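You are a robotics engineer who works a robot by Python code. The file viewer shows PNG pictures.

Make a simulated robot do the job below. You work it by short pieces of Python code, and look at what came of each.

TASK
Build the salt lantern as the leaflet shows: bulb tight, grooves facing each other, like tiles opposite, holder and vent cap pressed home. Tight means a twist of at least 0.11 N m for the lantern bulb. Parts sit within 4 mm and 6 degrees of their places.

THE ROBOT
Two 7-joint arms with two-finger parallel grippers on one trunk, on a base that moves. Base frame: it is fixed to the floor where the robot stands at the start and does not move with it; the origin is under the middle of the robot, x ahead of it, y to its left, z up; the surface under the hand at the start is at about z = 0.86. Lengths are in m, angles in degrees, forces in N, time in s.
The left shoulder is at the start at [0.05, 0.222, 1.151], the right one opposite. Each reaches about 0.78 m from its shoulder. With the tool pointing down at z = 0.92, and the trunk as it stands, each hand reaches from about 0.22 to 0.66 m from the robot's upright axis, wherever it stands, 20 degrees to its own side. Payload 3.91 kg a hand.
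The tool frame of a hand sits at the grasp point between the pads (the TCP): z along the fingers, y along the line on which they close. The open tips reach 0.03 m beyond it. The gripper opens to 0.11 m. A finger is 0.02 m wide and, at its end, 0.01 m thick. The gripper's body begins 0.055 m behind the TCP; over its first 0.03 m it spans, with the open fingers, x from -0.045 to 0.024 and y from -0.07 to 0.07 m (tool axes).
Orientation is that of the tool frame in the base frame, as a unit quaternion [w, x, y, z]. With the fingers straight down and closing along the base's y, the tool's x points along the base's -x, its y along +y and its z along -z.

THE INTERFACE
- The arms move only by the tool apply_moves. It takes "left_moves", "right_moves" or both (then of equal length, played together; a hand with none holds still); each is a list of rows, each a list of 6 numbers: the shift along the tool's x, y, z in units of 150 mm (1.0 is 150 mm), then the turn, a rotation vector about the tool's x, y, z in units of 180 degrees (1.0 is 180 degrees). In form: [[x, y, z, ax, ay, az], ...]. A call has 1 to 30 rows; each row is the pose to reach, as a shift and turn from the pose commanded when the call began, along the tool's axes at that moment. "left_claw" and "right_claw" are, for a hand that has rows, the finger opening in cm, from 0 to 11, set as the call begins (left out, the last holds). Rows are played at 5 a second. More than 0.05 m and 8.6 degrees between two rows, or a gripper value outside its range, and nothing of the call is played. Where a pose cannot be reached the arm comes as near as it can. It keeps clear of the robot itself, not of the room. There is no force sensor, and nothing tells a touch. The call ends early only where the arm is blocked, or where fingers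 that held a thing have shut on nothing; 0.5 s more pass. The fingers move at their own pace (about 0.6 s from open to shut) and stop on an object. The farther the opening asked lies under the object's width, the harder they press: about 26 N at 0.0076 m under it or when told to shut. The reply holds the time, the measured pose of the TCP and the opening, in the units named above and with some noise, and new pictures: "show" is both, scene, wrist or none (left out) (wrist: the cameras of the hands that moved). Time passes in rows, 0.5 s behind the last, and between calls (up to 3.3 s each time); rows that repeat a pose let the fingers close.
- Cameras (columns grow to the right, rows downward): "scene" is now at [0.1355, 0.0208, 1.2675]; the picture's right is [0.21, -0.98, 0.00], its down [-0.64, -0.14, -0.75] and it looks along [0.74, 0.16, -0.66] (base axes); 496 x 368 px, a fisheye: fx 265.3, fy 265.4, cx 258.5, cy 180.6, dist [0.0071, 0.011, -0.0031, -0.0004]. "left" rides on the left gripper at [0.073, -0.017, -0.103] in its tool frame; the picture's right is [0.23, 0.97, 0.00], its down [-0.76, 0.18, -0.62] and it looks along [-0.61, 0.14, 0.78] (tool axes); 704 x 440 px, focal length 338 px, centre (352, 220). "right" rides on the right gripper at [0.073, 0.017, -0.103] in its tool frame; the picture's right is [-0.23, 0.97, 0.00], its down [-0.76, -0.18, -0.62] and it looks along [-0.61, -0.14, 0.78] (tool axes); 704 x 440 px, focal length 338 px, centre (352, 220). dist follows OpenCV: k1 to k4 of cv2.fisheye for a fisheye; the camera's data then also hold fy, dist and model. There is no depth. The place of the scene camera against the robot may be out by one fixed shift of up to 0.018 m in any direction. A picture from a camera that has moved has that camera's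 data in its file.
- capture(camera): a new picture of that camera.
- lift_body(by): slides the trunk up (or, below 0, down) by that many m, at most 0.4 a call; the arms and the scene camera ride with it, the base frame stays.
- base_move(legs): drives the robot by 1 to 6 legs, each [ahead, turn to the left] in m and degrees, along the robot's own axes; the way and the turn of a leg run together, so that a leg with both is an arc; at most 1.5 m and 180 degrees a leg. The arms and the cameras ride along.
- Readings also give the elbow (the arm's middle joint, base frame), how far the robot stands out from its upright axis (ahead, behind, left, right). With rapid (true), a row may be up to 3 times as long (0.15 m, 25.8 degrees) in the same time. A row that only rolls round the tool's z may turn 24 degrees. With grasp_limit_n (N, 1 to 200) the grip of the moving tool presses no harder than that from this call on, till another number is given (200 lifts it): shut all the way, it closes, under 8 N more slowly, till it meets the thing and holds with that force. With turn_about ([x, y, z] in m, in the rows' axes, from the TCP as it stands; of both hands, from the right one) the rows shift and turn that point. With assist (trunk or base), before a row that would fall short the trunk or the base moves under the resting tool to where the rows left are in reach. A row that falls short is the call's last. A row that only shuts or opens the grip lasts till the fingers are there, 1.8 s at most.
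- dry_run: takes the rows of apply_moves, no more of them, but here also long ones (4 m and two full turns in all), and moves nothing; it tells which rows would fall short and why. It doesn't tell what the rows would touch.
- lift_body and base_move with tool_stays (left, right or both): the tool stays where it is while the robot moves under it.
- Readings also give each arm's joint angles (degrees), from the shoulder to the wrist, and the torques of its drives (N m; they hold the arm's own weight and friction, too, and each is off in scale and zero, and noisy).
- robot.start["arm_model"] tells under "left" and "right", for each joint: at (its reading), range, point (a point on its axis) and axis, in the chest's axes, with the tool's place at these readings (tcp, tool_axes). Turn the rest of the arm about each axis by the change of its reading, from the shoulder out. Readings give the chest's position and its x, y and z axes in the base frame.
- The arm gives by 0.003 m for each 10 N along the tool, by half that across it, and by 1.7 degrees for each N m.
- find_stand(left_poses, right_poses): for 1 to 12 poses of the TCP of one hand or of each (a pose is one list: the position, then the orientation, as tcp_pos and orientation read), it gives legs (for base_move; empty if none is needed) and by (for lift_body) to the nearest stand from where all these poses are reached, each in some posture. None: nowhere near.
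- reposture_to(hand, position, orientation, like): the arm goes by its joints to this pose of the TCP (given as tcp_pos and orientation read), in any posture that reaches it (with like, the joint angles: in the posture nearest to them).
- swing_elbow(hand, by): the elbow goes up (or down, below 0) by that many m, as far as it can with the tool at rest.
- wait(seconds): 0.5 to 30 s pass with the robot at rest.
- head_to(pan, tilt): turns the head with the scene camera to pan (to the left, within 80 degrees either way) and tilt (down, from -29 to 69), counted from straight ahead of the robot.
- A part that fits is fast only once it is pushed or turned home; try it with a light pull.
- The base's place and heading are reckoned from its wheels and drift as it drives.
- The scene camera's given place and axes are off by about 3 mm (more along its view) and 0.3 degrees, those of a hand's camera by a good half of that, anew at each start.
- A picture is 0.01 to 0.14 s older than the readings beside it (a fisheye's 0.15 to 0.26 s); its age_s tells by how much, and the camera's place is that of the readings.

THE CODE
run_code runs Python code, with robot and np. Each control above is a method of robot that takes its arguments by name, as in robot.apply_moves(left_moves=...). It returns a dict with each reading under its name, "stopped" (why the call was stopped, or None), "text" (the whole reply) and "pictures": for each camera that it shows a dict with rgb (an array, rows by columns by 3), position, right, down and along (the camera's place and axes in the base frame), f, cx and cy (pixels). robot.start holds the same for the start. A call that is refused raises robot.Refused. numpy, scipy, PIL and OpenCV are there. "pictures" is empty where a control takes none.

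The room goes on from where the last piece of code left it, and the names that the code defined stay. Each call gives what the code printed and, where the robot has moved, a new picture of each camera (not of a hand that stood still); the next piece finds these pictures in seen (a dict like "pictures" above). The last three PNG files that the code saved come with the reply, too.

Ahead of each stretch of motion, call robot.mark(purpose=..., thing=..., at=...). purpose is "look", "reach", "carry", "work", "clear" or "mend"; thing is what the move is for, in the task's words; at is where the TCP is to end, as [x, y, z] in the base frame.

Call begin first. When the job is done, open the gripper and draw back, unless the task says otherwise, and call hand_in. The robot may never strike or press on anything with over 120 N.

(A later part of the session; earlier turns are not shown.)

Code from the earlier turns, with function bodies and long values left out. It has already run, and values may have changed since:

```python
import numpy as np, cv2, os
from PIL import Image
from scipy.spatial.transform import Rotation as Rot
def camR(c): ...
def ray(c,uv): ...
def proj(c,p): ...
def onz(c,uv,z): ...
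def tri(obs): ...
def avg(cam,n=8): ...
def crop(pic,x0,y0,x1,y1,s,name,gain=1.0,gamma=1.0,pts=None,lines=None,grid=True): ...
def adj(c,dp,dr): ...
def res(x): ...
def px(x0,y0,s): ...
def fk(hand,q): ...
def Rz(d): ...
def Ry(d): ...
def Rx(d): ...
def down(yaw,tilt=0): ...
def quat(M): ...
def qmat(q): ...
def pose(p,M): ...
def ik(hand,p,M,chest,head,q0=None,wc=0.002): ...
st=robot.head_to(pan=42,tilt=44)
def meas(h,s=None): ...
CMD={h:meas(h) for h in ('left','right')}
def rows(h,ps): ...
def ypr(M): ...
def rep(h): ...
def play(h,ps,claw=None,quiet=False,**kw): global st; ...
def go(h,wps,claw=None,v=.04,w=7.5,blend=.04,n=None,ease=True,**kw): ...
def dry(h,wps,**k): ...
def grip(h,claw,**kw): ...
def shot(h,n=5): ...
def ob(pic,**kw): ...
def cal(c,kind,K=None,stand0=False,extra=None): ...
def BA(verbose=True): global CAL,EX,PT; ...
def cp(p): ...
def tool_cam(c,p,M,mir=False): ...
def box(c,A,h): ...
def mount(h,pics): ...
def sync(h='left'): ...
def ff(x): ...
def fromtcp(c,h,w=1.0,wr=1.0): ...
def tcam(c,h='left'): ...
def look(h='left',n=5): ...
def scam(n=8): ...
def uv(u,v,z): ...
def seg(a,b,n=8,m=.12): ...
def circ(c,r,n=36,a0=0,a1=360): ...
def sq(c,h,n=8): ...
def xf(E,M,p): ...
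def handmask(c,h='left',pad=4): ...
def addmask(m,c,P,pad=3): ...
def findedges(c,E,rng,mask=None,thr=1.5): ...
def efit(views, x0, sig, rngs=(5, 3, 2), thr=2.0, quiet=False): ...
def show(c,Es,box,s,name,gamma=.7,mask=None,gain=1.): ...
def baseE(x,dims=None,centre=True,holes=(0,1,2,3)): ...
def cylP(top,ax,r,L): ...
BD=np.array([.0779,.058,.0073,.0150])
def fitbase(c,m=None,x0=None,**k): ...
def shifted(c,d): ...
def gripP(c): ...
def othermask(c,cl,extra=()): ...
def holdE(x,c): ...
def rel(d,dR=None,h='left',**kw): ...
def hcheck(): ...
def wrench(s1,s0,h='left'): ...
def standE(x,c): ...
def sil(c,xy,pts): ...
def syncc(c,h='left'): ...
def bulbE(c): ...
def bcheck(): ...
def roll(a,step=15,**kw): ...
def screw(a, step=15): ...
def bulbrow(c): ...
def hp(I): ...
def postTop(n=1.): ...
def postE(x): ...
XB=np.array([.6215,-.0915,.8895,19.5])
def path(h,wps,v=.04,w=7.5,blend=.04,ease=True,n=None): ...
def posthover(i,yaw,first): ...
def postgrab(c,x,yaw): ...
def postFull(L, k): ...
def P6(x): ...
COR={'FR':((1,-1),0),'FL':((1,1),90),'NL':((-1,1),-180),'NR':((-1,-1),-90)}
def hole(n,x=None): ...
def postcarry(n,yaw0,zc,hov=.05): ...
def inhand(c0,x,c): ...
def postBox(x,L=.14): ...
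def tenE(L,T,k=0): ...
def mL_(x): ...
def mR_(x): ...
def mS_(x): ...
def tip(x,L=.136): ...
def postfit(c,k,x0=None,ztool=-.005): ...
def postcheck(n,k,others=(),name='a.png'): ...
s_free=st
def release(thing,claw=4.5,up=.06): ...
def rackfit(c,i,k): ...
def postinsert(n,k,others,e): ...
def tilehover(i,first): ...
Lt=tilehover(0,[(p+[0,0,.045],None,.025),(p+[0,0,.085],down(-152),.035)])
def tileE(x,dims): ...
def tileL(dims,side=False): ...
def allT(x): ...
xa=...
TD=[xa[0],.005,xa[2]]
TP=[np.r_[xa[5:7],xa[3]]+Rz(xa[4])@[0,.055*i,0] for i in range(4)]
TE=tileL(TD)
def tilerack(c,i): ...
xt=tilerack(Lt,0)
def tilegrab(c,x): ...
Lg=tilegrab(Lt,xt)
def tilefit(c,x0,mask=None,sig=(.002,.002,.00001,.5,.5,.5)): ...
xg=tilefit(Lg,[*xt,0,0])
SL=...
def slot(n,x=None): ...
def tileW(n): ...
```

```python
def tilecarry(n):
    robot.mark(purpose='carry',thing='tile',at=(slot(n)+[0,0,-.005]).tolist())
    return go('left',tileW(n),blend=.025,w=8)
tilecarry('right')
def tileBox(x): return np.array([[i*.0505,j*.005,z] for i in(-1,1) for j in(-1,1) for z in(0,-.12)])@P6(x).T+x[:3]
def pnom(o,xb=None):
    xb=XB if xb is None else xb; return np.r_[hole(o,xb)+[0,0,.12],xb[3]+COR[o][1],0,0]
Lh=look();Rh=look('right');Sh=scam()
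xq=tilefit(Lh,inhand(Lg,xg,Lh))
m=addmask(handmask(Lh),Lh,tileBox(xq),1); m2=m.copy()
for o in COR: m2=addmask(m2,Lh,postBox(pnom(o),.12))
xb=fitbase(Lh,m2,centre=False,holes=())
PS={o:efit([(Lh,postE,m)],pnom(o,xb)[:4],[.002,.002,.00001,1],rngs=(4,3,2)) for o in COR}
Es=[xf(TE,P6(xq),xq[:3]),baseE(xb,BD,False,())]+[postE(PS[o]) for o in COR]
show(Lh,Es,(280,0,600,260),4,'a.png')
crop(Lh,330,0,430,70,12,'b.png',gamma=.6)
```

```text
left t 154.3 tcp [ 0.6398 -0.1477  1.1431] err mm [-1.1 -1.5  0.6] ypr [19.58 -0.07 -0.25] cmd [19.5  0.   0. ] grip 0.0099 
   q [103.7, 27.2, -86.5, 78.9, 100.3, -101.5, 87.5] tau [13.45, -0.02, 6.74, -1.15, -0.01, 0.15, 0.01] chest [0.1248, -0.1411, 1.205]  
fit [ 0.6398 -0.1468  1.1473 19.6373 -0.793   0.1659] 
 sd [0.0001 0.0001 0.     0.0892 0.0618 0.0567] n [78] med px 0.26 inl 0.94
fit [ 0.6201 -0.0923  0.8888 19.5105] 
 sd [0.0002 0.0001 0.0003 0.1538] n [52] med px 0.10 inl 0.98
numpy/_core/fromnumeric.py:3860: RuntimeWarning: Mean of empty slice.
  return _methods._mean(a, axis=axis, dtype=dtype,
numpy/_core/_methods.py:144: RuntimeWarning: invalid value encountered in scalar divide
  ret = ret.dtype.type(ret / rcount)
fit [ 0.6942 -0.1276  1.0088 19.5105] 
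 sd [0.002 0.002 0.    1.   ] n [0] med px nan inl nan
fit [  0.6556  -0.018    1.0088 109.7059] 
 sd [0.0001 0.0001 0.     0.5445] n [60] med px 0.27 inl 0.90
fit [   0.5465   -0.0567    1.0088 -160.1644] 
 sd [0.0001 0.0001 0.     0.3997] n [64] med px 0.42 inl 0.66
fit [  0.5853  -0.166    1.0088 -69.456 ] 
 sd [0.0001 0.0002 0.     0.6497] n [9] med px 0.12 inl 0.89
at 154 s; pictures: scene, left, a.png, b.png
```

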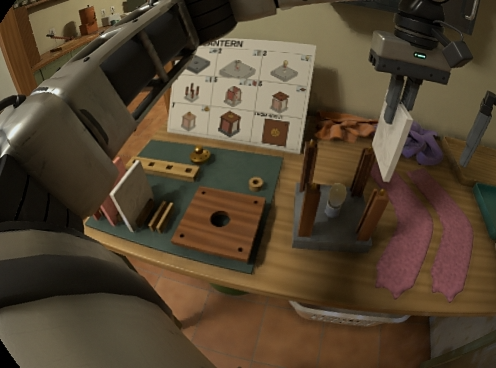

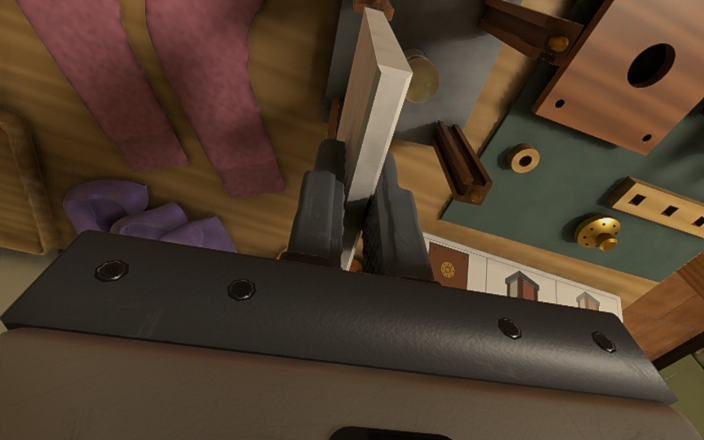

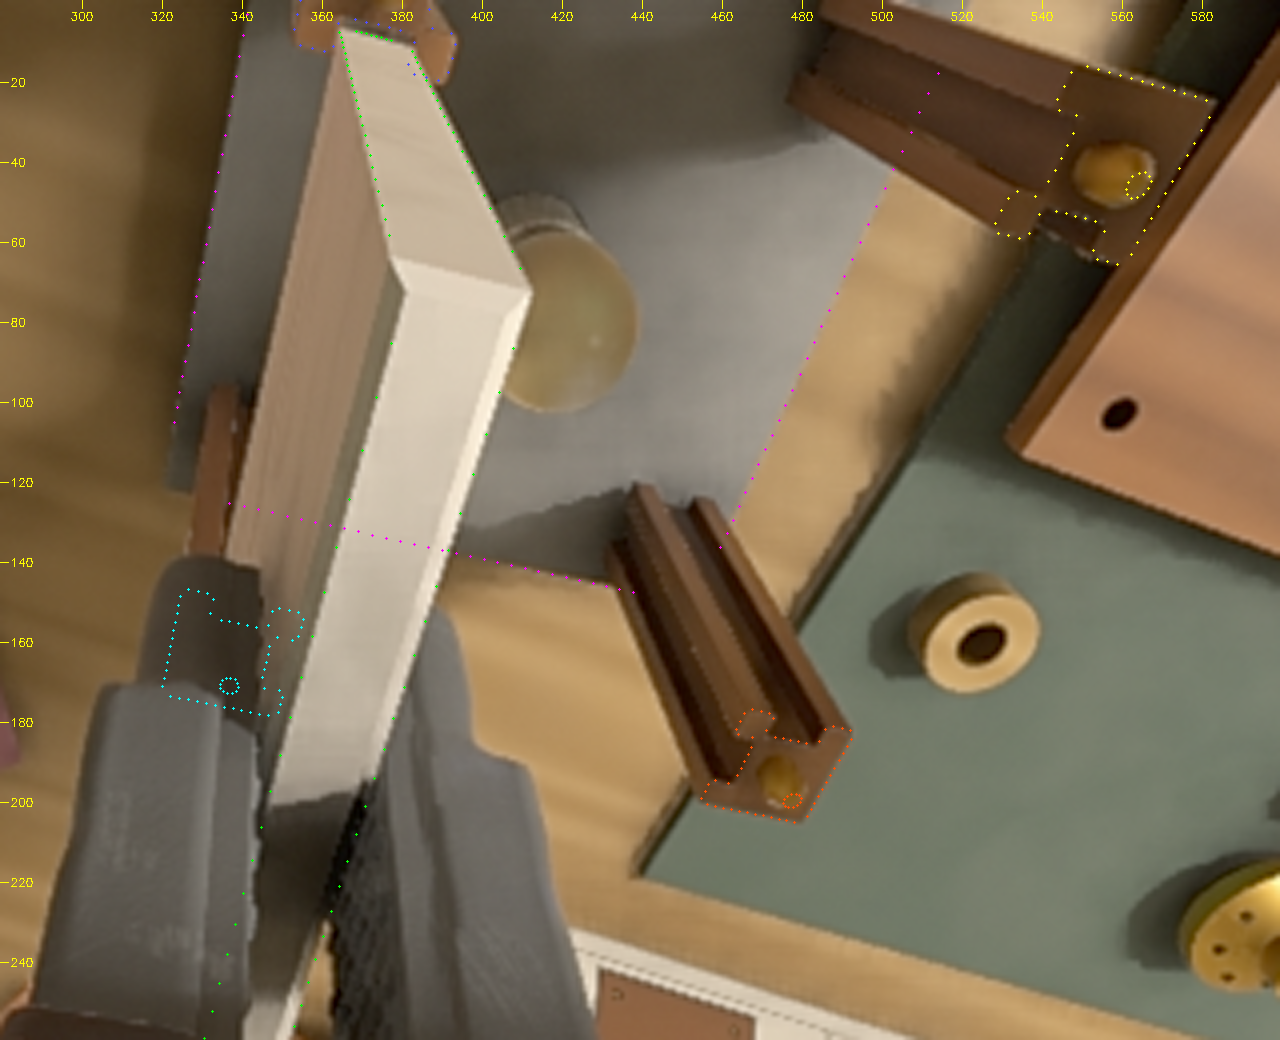

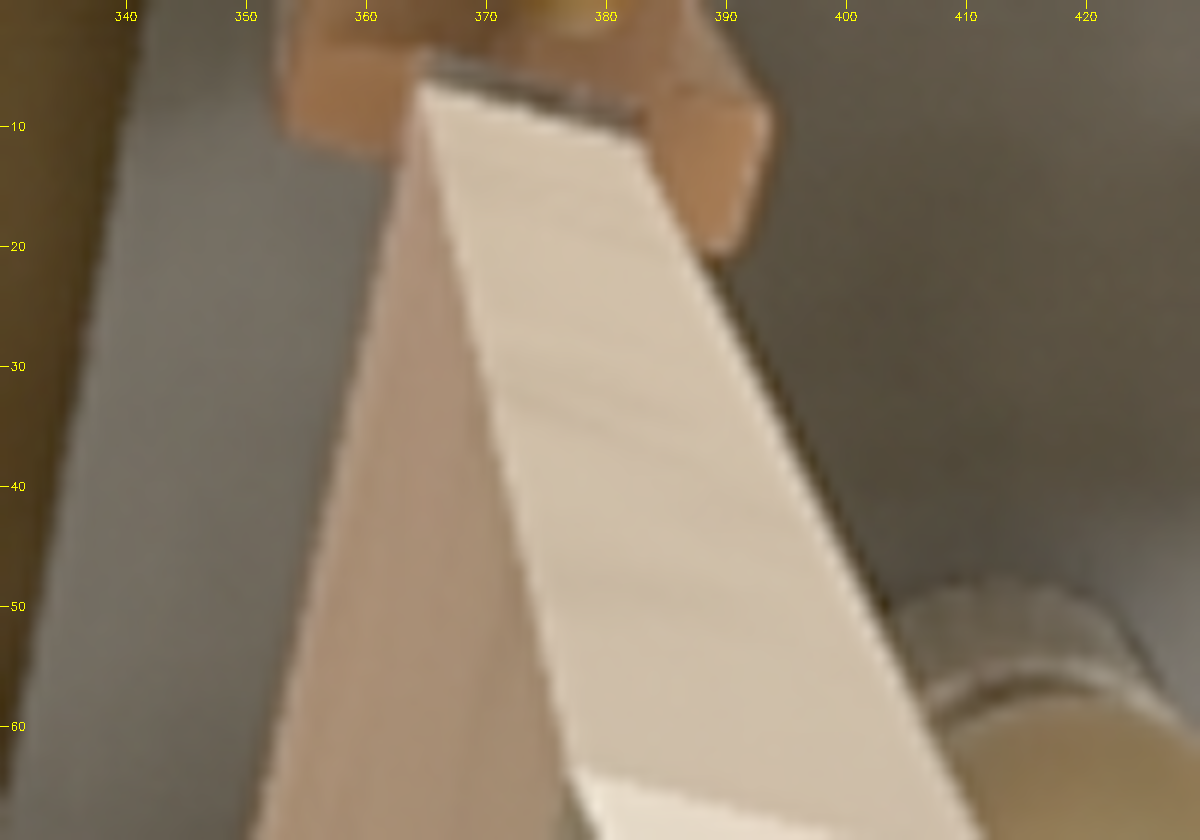

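```python
def tileerr(n,x,xb):
    A=Rz(-(xb[3]+SL[n][1])); b=x[:3]+P6(x)@[0,0,-.12]; e=b-slot(n,xb); ey=(x[3]-xb[3]-SL[n][1]+180)%360-180
    print('bottom-slot (along, across, z) mm',np.round(A@e*1e3,2),'yaw',round(ey,2),'top-bottom mm',np.round((A@(x[:3]-b))[:2]*1e3,2)); return e,ey
tileerr('right',xq,xb)
print('top in tool',Lh['M'].T@(xq[:3]-Lh['p']))
print('NR post - nominal',Rz(-19.5)@(PS['NR'][:3]-pnom('NR',xb)[:3]))
tilefit(Lt,[*TP[0],13.5,0,0]); tilefit(Lt,[*TP[1],13.5,0,0]); tilefit(Lg,[*TP[1],13.5,0,0])
mS=othermask(Sh,Lh,[postBox(pnom(o),.12) for o in COR]); Shs=shifted(Sh,xb[:3]-fitbase(Sh,mS,centre=False,holes=())[:3])
TS=np.vstack([seg([-.0504,-.005,0],[-.0504,-.005,-.12],20),seg([-.0504,.005,0],[-.0504,.005,-.12],20),seg([.0504,.005,-.06],[.0504,.005,-.12],10)])
xs_=efit([(Shs,lambda x:xf(TS,P6(x),x[:3]),None)],xq,[.001,.002,.00001,.001,1,.001],rngs=(2,1.5))
show(Shs,[xf(TS,P6(xq),xq[:3])],(350,80,430,210),8,'a.png')
crop(Rh,440,0,704,220,4.5,'b.png',gamma=.7)
```

```text
bottom-slot (along, across, z) mm [-0.59 -1.38 18.51] yaw 0.13 top-bottom mm [0.88 1.45]
top in tool [-0.0003  0.0009 -0.0042]
NR post - nominal [0.0006 0.0001 0.    ]
fit [ 0.4527  0.2252  0.9857 13.5166 -0.778   0.6531] 
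 sd [0.0001 0.     0.     0.0607 0.1519 0.1599] n [101] med px 0.16 inl 0.99
fit [ 0.4396  0.2789  0.9857 13.5962 -0.2789  0.077 ] 
 sd [0.0001 0.0001 0.     0.1179 0.1726 0.0514] n [88] med px 0.13 inl 0.99
fit [ 0.4391  0.2786  0.9857 13.8921 -0.4132  0.1544] 
 sd [0.0001 0.     0.     0.0959 0.1492 0.0414] n [98] med px 0.26 inl 0.97
fit [ 0.618  -0.0912  0.8935 19.3652] 
 sd [0.0013 0.0004 0.0018 0.3191] n [53] med px 0.24 inl 0.94
fit [ 0.6396 -0.148   1.1473 19.6373 -0.4119  0.1659] 
 sd [0.0009 0.0003 0.     0.001  0.1806 0.001 ] n [50] med px 0.06 inl 1.00
at 154 s; pictures: a.png, b.png
```

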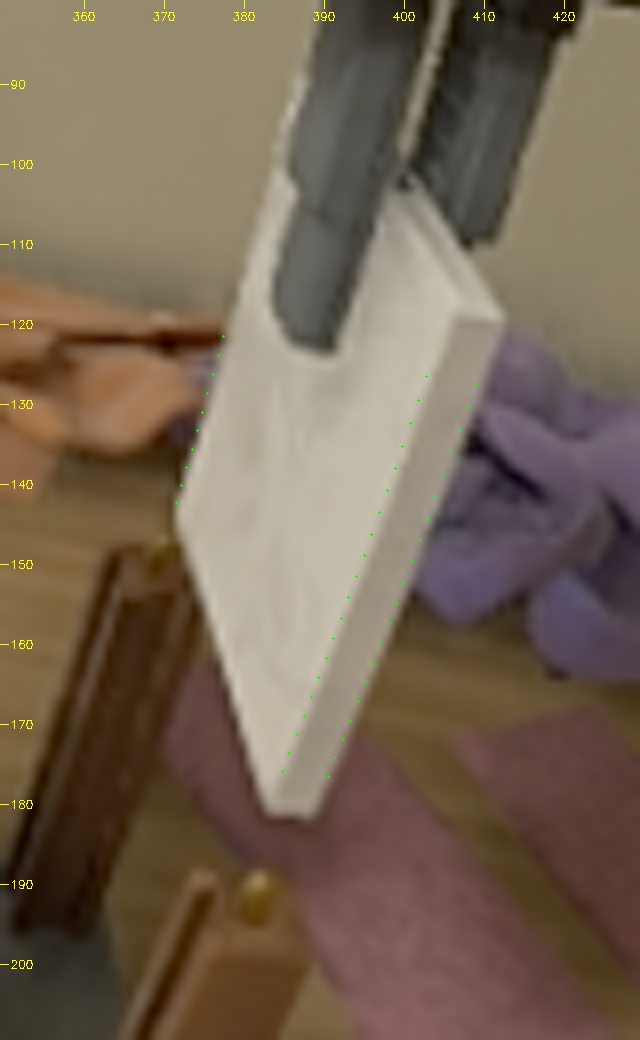

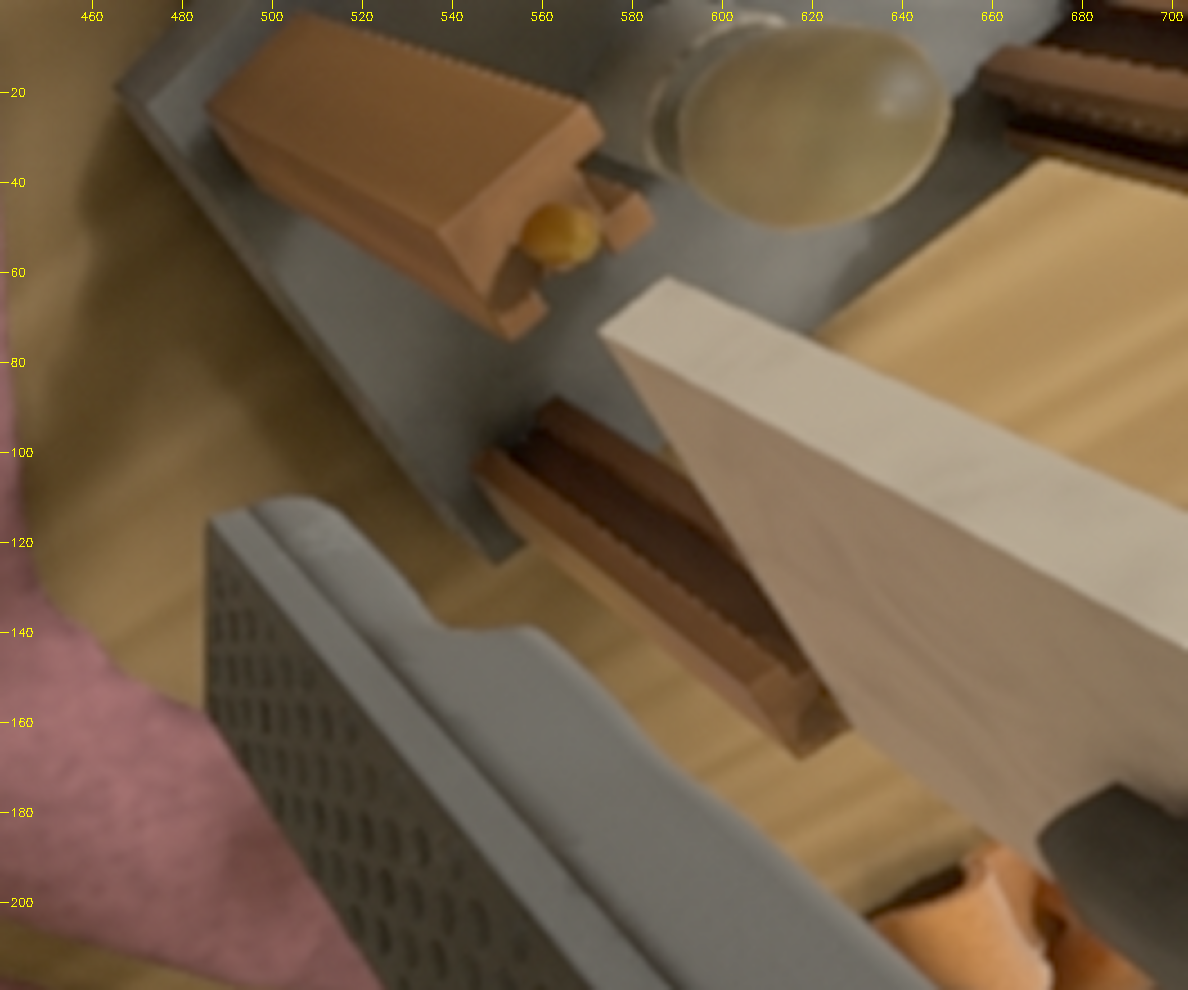

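```python
def tilecheck(n,name='a.png',placed=()):
    c=look(); x=tilefit(c,inhand(Lg,xg,c)); m=addmask(handmask(c),c,tileBox(x),1); m2=m.copy()
    for o in COR: m2=addmask(m2,c,postBox(pnom(o),.12))
    for t in placed: m2=addmask(m2,c,tileBox([*slot(t),XB[3]+SL[t][1],0,0]))
    xb=fitbase(c,m2,centre=False,holes=()); e,ey=tileerr(n,x,xb)
    Es=[xf(TE,P6(x),x[:3]),baseE(xb,BD,False,())]+[postE(pnom(o,xb)) for o in COR]
    A=show(c,Es,(130,0,600,250),2.5,None); B=show(c,[xf(postTop(3),Rz(pnom(o,xb)[3]),pnom(o,xb)[:3]) for o in COR],(335,0,413,36),15,None,gamma=.6)
    Image.fromarray(np.vstack([A[:,:1170],B[:,:1170]])).save(name)
    return c,x,xb,e,ey
def pivot(d,dR,piv):
    # shift d and turn dR about a point given from the TCP
    p,M=CMD['left']; return p+np.array(d)+np.array(piv)-dR@np.array(piv),dR@M
dR=Rot.from_rotvec(Rz(19.5)@[np.radians(.25),0,0]).as_matrix()
go('left',[pivot(Rz(19.5)@[.0012,.0014,-.0145],dR,[0,0,-.116])],v=.008)
Lh,xq,xb,e,ey=tilecheck('right'); Rh=look('right'); crop(Rh,500,20,680,180,6,'b.png',gamma=.7)
```

```text
left t 155.3 tcp [ 0.6409 -0.145   1.1302] err mm [-0.8 -0.1  2.2] ypr [19.58 -0.07 -0.25] cmd [19.5   0.    0.25] grip 0.0099 
   q [102.3, 27.9, -86.9, 80.1, 99.3, -100.3, 87.6] tau [13.29, 0.12, 6.73, -1.46, -0.07, 0.18, -0.05] chest [0.1249, -0.1412, 1.205]  
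fit [ 0.6409 -0.1441  1.1344 19.6413 -0.7589  0.1667] 
 sd [0.0001 0.0001 0.     0.0915 0.0612 0.0566] n [78] med px 0.24 inl 0.94
fit [ 0.6202 -0.0914  0.8902 19.5238] 
 sd [0.0002 0.0001 0.0003 0.1476] n [51] med px 0.11 inl 1.00
bottom-slot (along, across, z) mm [0.96 0.08 4.2 ] yaw 0.12 top-bottom mm [0.86 1.38]
at 155 s; pictures: scene, left, a.png, b.png
```

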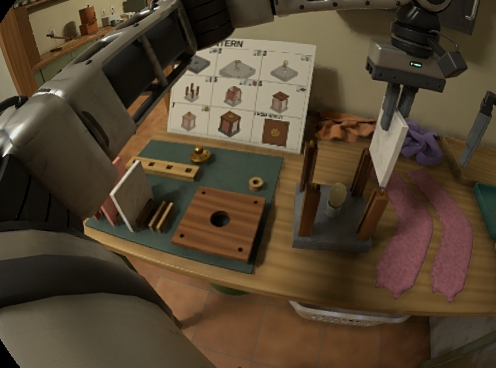

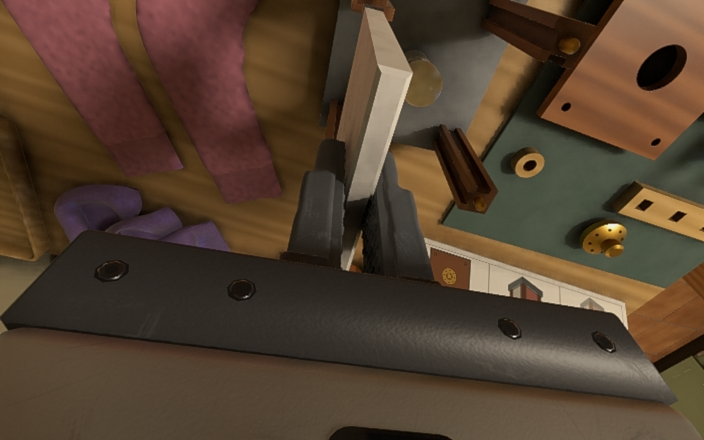

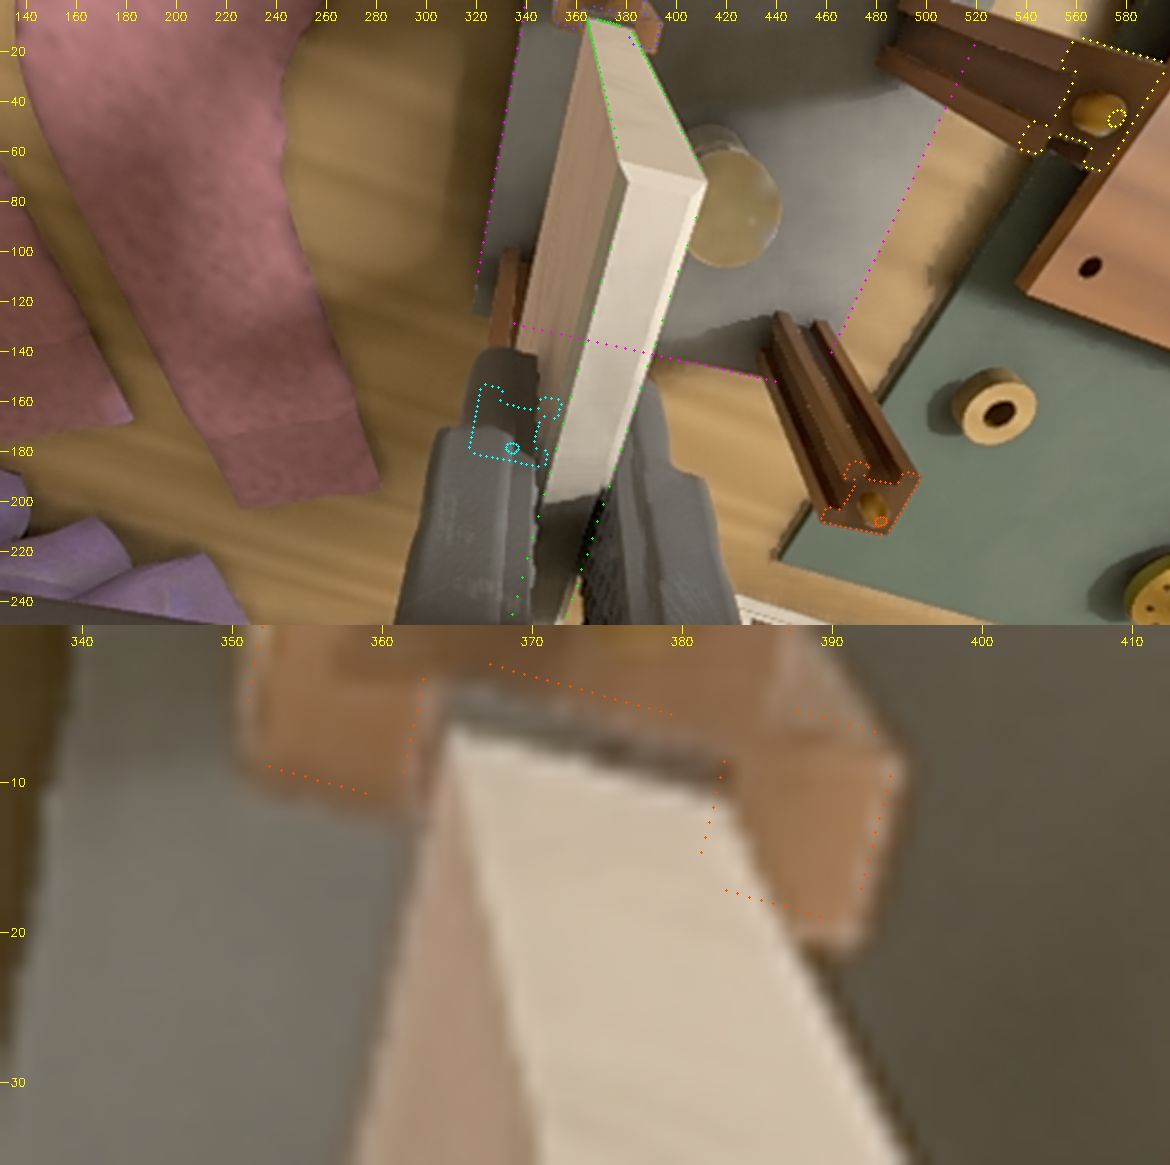

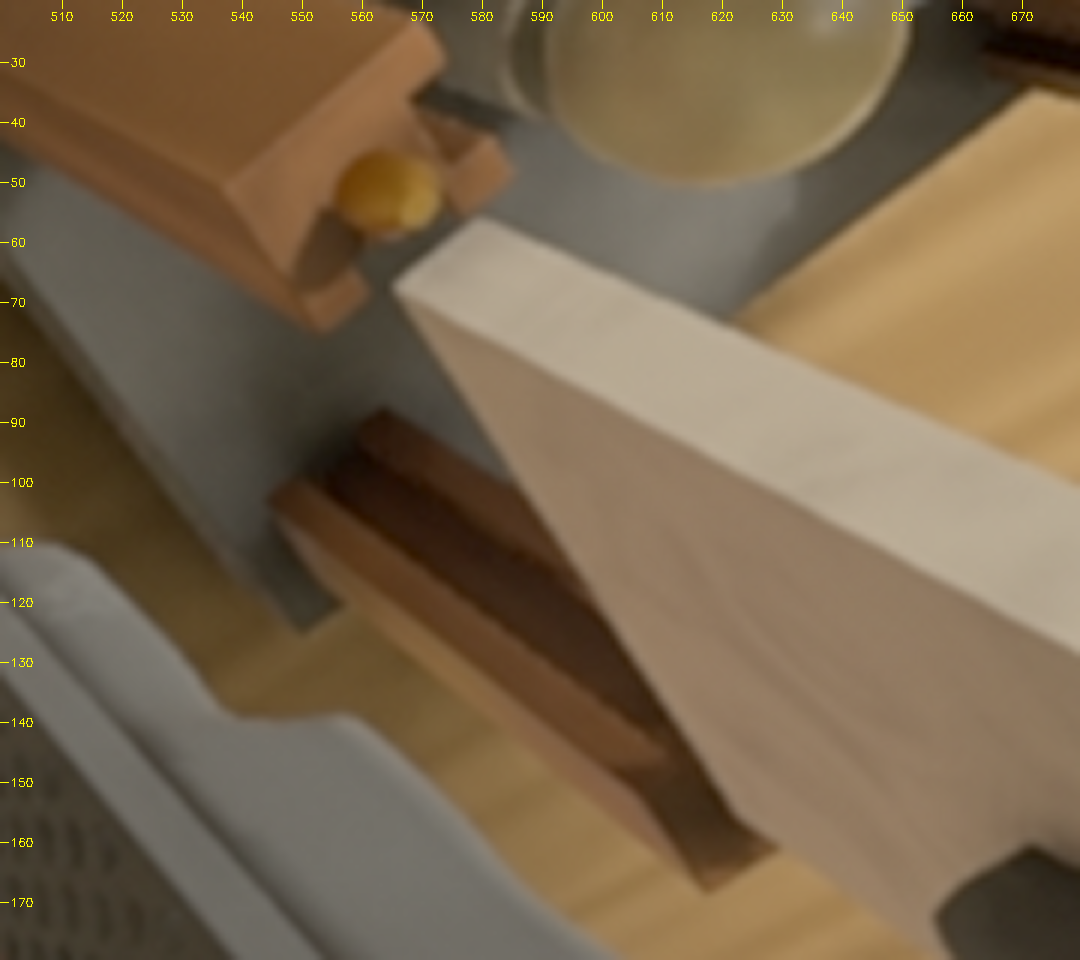

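```python
def tileenter(n,dal,dac,hz,placed=()):
    global s_free
    s_free=st; p,M=CMD['left']; dd=Rz(XB[3]+SL[n][1])@[dal,dac,0]
    go('left',[(p+dd+[0,0,-(hz-.002)],M,.007),(p+dd+[0,0,-(hz+.008)],M,.004)],blend=.002)
    F=wrench(st,s_free); return F,tilecheck(n,placed=placed)
F,(Lh,xq,xb,e,ey)=tileenter('right',-.0004,0,e[2])
Rh=look('right'); crop(Rh,500,20,680,180,6,'b.png',gamma=.7)
```

```text
left t 156.4 tcp [ 0.6401 -0.1465  1.1184] err mm [-1.2 -1.4  2.6] ypr [19.58 -0.09 -0.13] cmd [19.5   0.    0.25] grip 0.0099 
   q [101.0, 28.2, -87.2, 81.0, 98.4, -99.1, 88.0] tau [13.36, 0.12, 6.88, -0.97, -0.03, 0.16, 0.01] chest [0.1249, -0.1412, 1.205]  
force by hand N [-0.3 -0.   0.3]
fit [ 0.64   -0.1456  1.1226 19.5994 -0.5899 -0.0281] 
 sd [0.0001 0.0001 0.     0.0932 0.0645 0.0588] n [78] med px 0.28 inl 0.94
fit [ 0.6204 -0.0922  0.8901 19.6104] 
 sd [0.0002 0.0001 0.0003 0.1498] n [52] med px 0.10 inl 0.98
bottom-slot (along, across, z) mm [ 0.21 -0.03 -7.52] yaw -0.01 top-bottom mm [0.36 1.18]
at 156 s; pictures: scene, left, a.png, b.png
```

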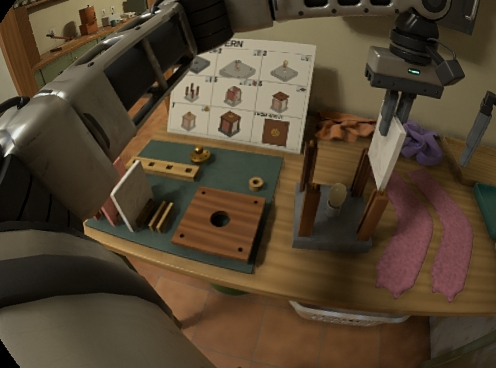

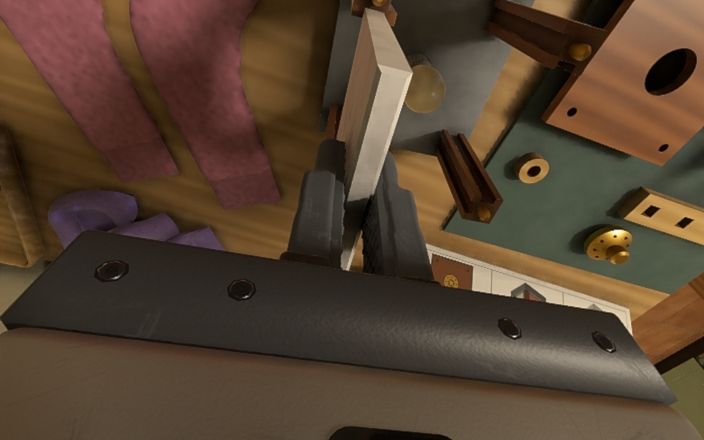

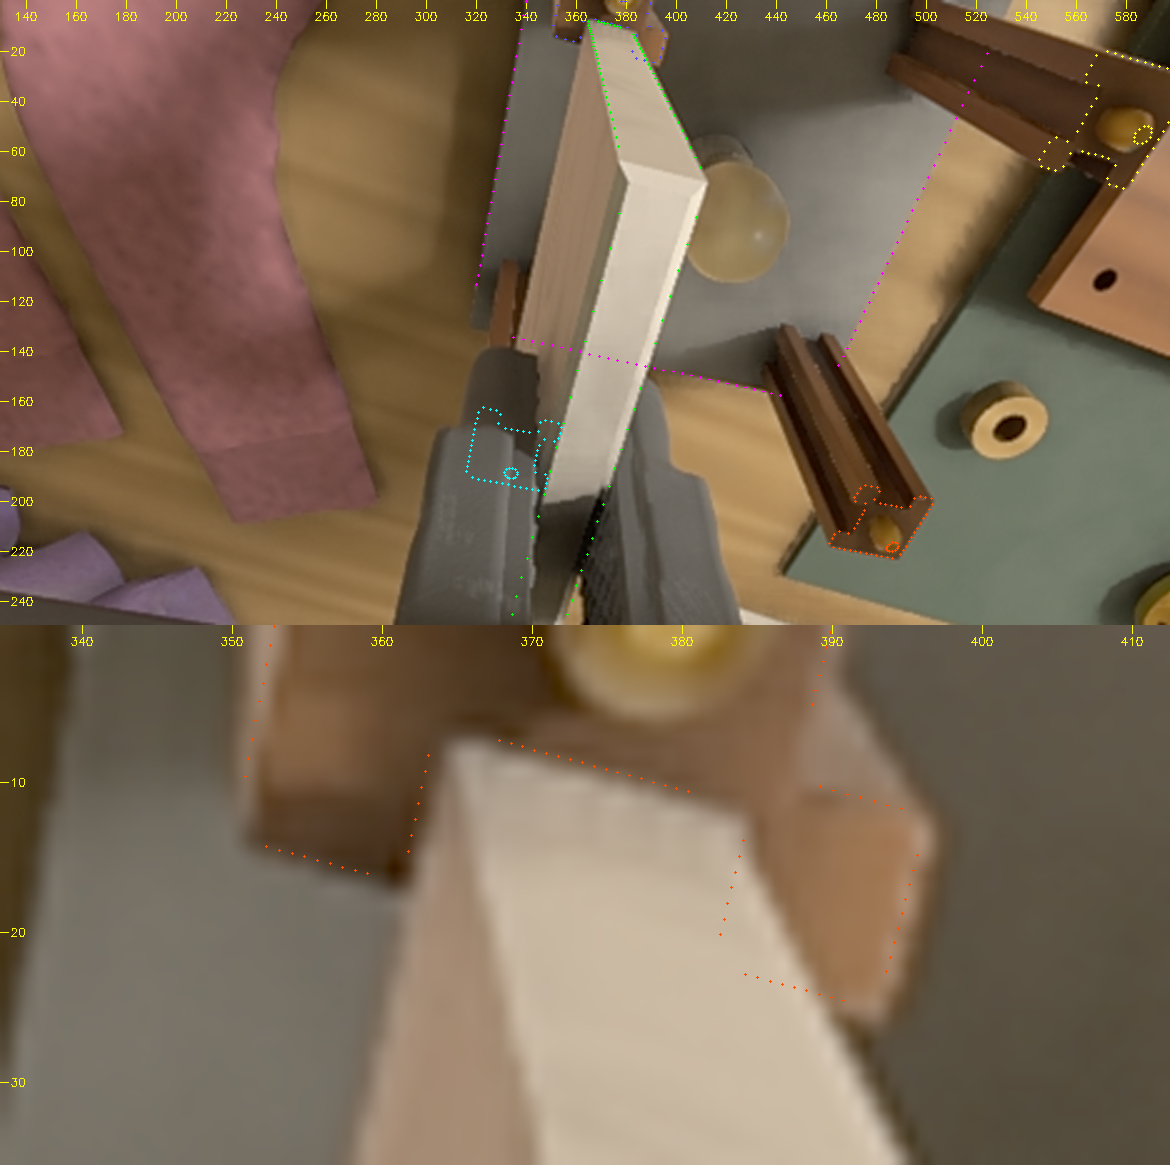

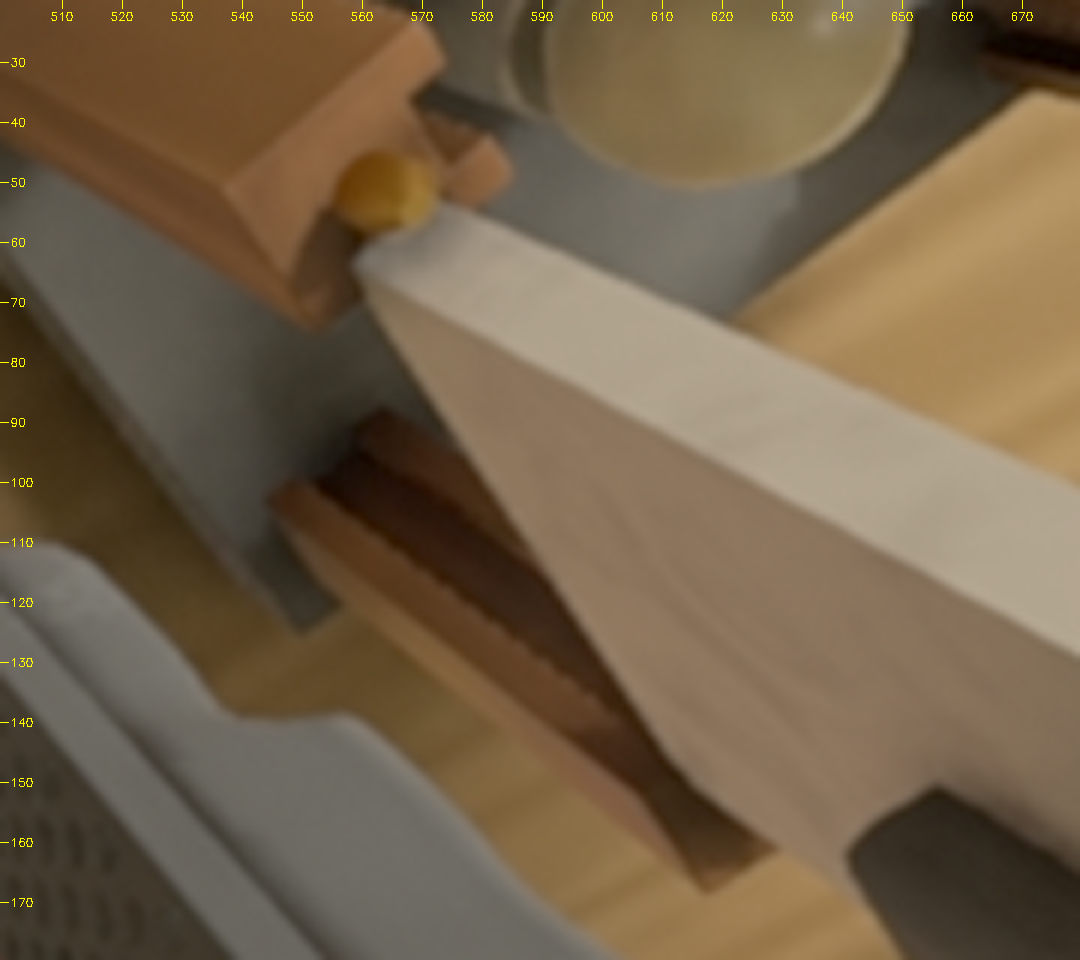

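```python
def tileslide(n,e,placed=()):
    p,M=CMD['left']; D=e[2]+.1207
    go('left',[(p+[0,0,-D+.008],M,.015),(p+[0,0,-D],M,.004)],blend=.002)
    F=wrench(st,s_free); return F,tilecheck(n,placed=placed)
F,(Lh,xq,xb,e,ey)=tileslide('right',e)
Rh=look('right'); crop(Rh,440,0,680,180,5,'b.png',gamma=.7)
```

```text
left t 158.8 tcp [ 0.6423 -0.1465  1.0043] err mm [ 1.  -1.4  1.7] ypr [19.45  0.07  0.25] cmd [19.5   0.    0.25] grip 0.0099 
   q [90.9, 29.3, -93.1, 83.7, 91.1, -87.7, 88.8] tau [13.62, -0.33, 7.15, -0.81, -0.03, 0.12, -0.02] chest [0.124, -0.1415, 1.202]  
force by hand N [-0.5  0.1  1.2]
fit [ 0.6448 -0.1447  1.0085 19.7281 -0.8789  1.3256] 
 sd [0.0002 0.0001 0.     0.127  0.3319 0.3805] n [46] med px 0.20 inl 0.85
fit [ 0.6209 -0.0923  0.8899 19.4227] 
 sd [0.0002 0.0001 0.0001 0.1135] n [45] med px 0.09 inl 1.00
bottom-slot (along, across, z) mm [   1.81   -0.15 -121.37] yaw 0.31 top-bottom mm [3.23 0.81]
at 159 s; pictures: scene, left, a.png, b.png
```

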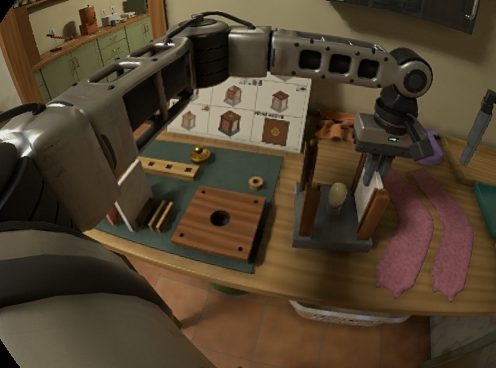

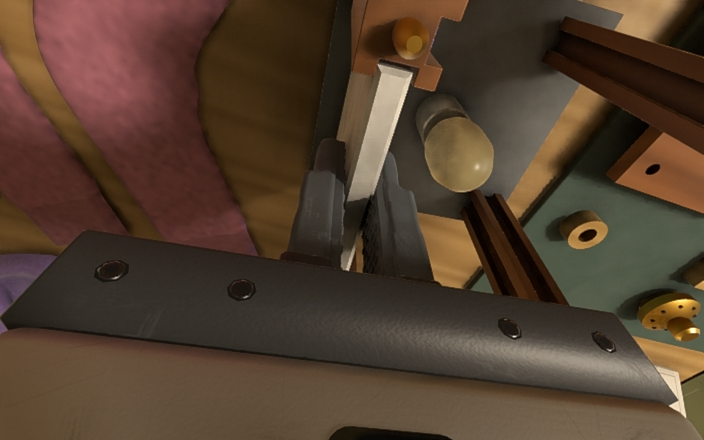

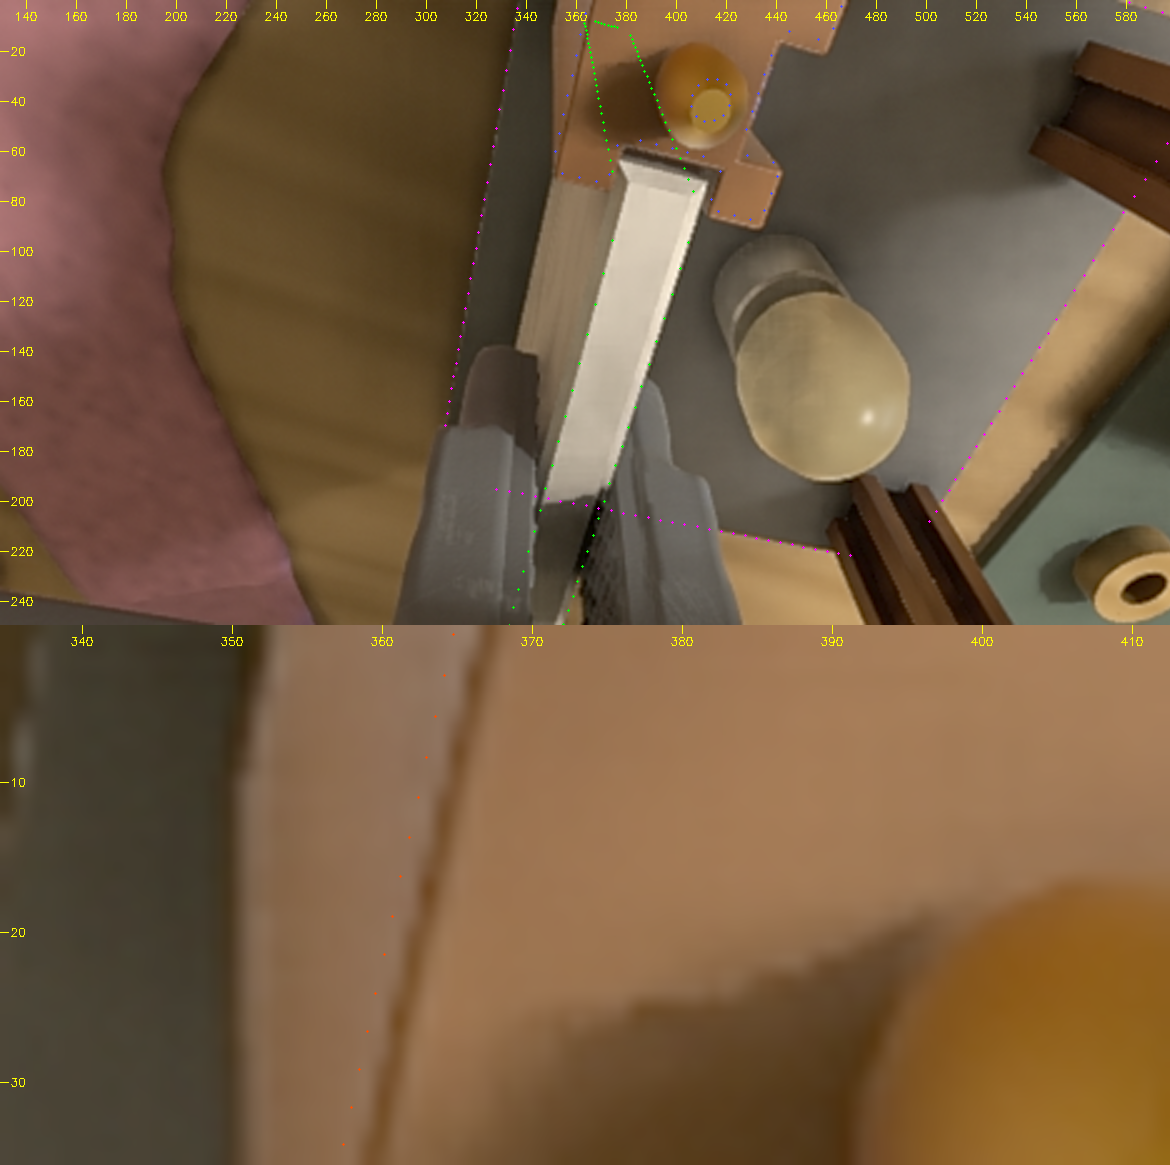

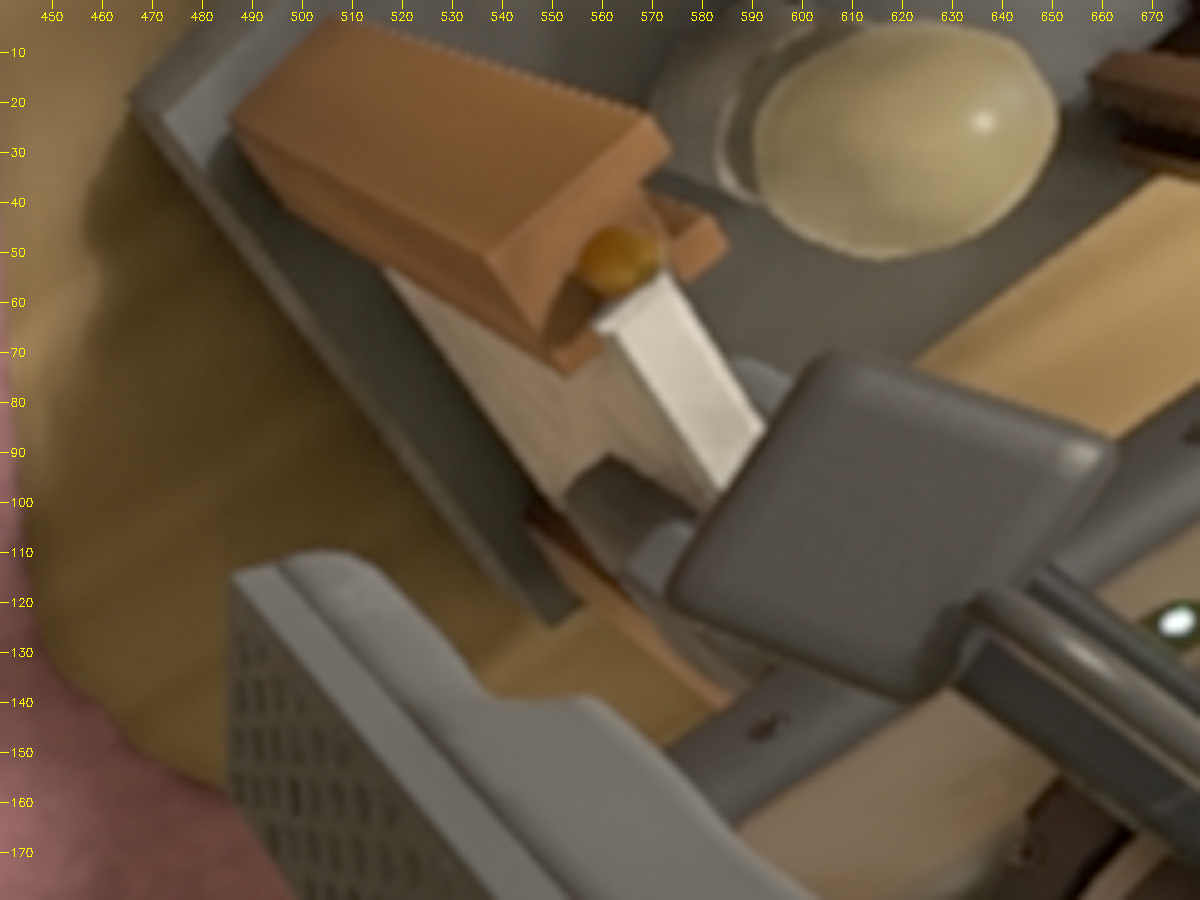

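```python
s1=st; rel([0,0,-.0015],v=.003,n=1); wrench(st,s1); Lh,xq,xb,e,ey=tilecheck('right')
```

```text
left t 159.3 tcp [ 0.6411 -0.1469  1.0033] err mm [-0.2 -1.8  2.2] ypr [19.45  0.07  0.25] cmd [19.5   0.    0.25] grip 0.0099 
   q [90.8, 29.3, -93.1, 83.7, 91.1, -87.6, 88.8] tau [13.55, -0.46, 7.01, -0.6, -0.13, 0.13, 0.01] chest [0.1239, -0.1415, 1.202]  
force by hand N [ 0.4  0.1 -0.4]
fit [ 0.6441 -0.145   1.0075 19.7791 -0.701   1.7818] 
 sd [0.0002 0.0001 0.     0.1337 0.3134 0.4151] n [46] med px 0.22 inl 0.87
fit [ 0.6196 -0.0926  0.8899 19.3758] 
 sd [0.0002 0.0001 0.0001 0.1226] n [44] med px 0.08 inl 1.00
bottom-slot (along, across, z) mm [   1.73    0.38 -122.29] yaw 0.4 top-bottom mm [4.01 0.15]
at 159 s; pictures: scene, a.png
```

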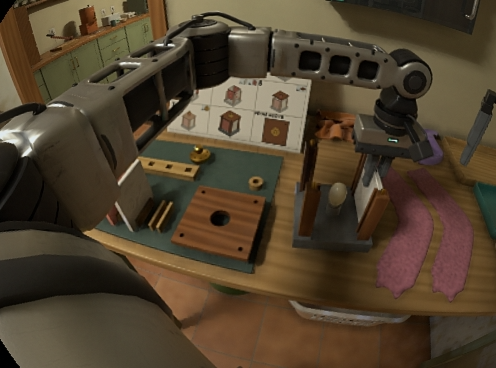

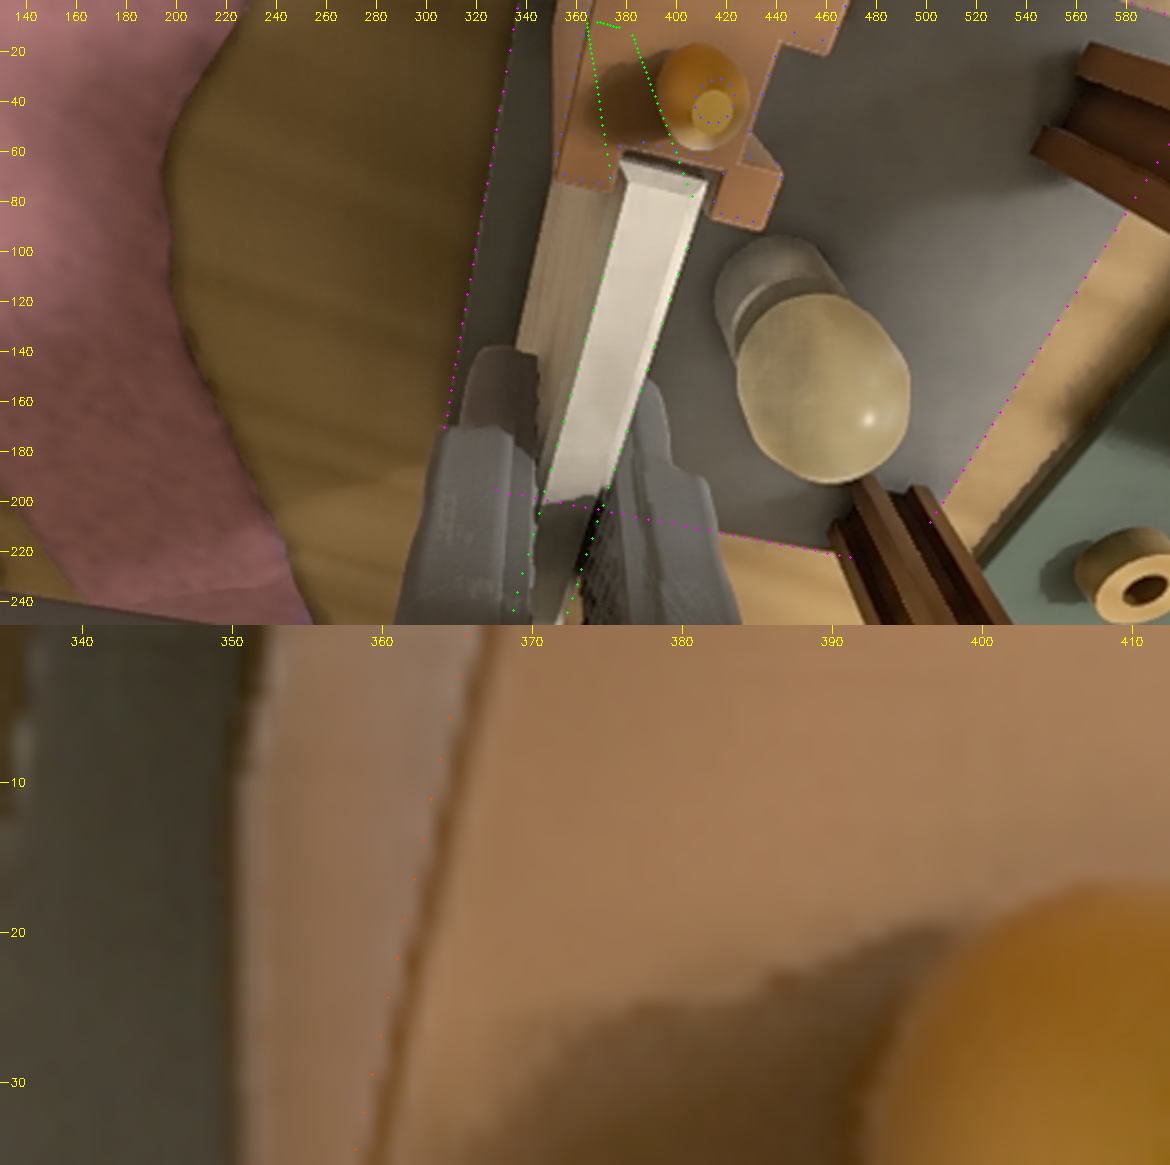

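```python
Lr=release('tile',3.0); p=CMD['left'][0]
A=crop(Lh,350,30,450,110,6,None);B=crop(Lr,350,30,450,110,6,None); Image.fromarray(np.hstack([A,B])).save('b.png')
Lt=tilehover(1,[(p+[0,0,.045],None,.025),(p+[0,0,.08],None,.035)])
xt=tilerack(Lt,1)
show(Lt,[xf(TE,Rz(xt[3]),xt[:3])],(250,0,520,280),3,'a.png')
```

```text
left t 159.9 tcp [ 0.6414 -0.1469  1.0034] err mm [ 0.1 -1.8  2.3] ypr [19.45  0.07  0.25] cmd [19.5   0.    0.25] grip 0.0299 
   q [90.8, 29.2, -93.1, 83.6, 91.1, -87.6, 88.8] tau [12.94, -0.48, 6.29, -0.33, 0.03, 0.07, 0.02] chest [0.1239, -0.1415, 1.2021]  
19 rows; every row is in reach
left t 164.3 tcp [0.439  0.2778 1.0343] err mm [-0.6 -0.9 -1.4] ypr [13.55 -0.35  0.07] cmd [13.6  0.   0. ] grip 0.0299 
   q [91.9, 122.2, -86.9, 125.7, 91.7, -94.2, 32.0] tau [-1.15, -1.0, 5.58, -0.83, -0.02, 0.14, 0.02] chest [0.1236, -0.1421, 1.2041]  
fit [ 0.44    0.2765  0.9857 13.524 ] 
 sd [0.0001 0.     0.     0.0667] n [97] med px 0.31 inl 0.99
at 164 s; pictures: scene, left, b.png, a.png
```

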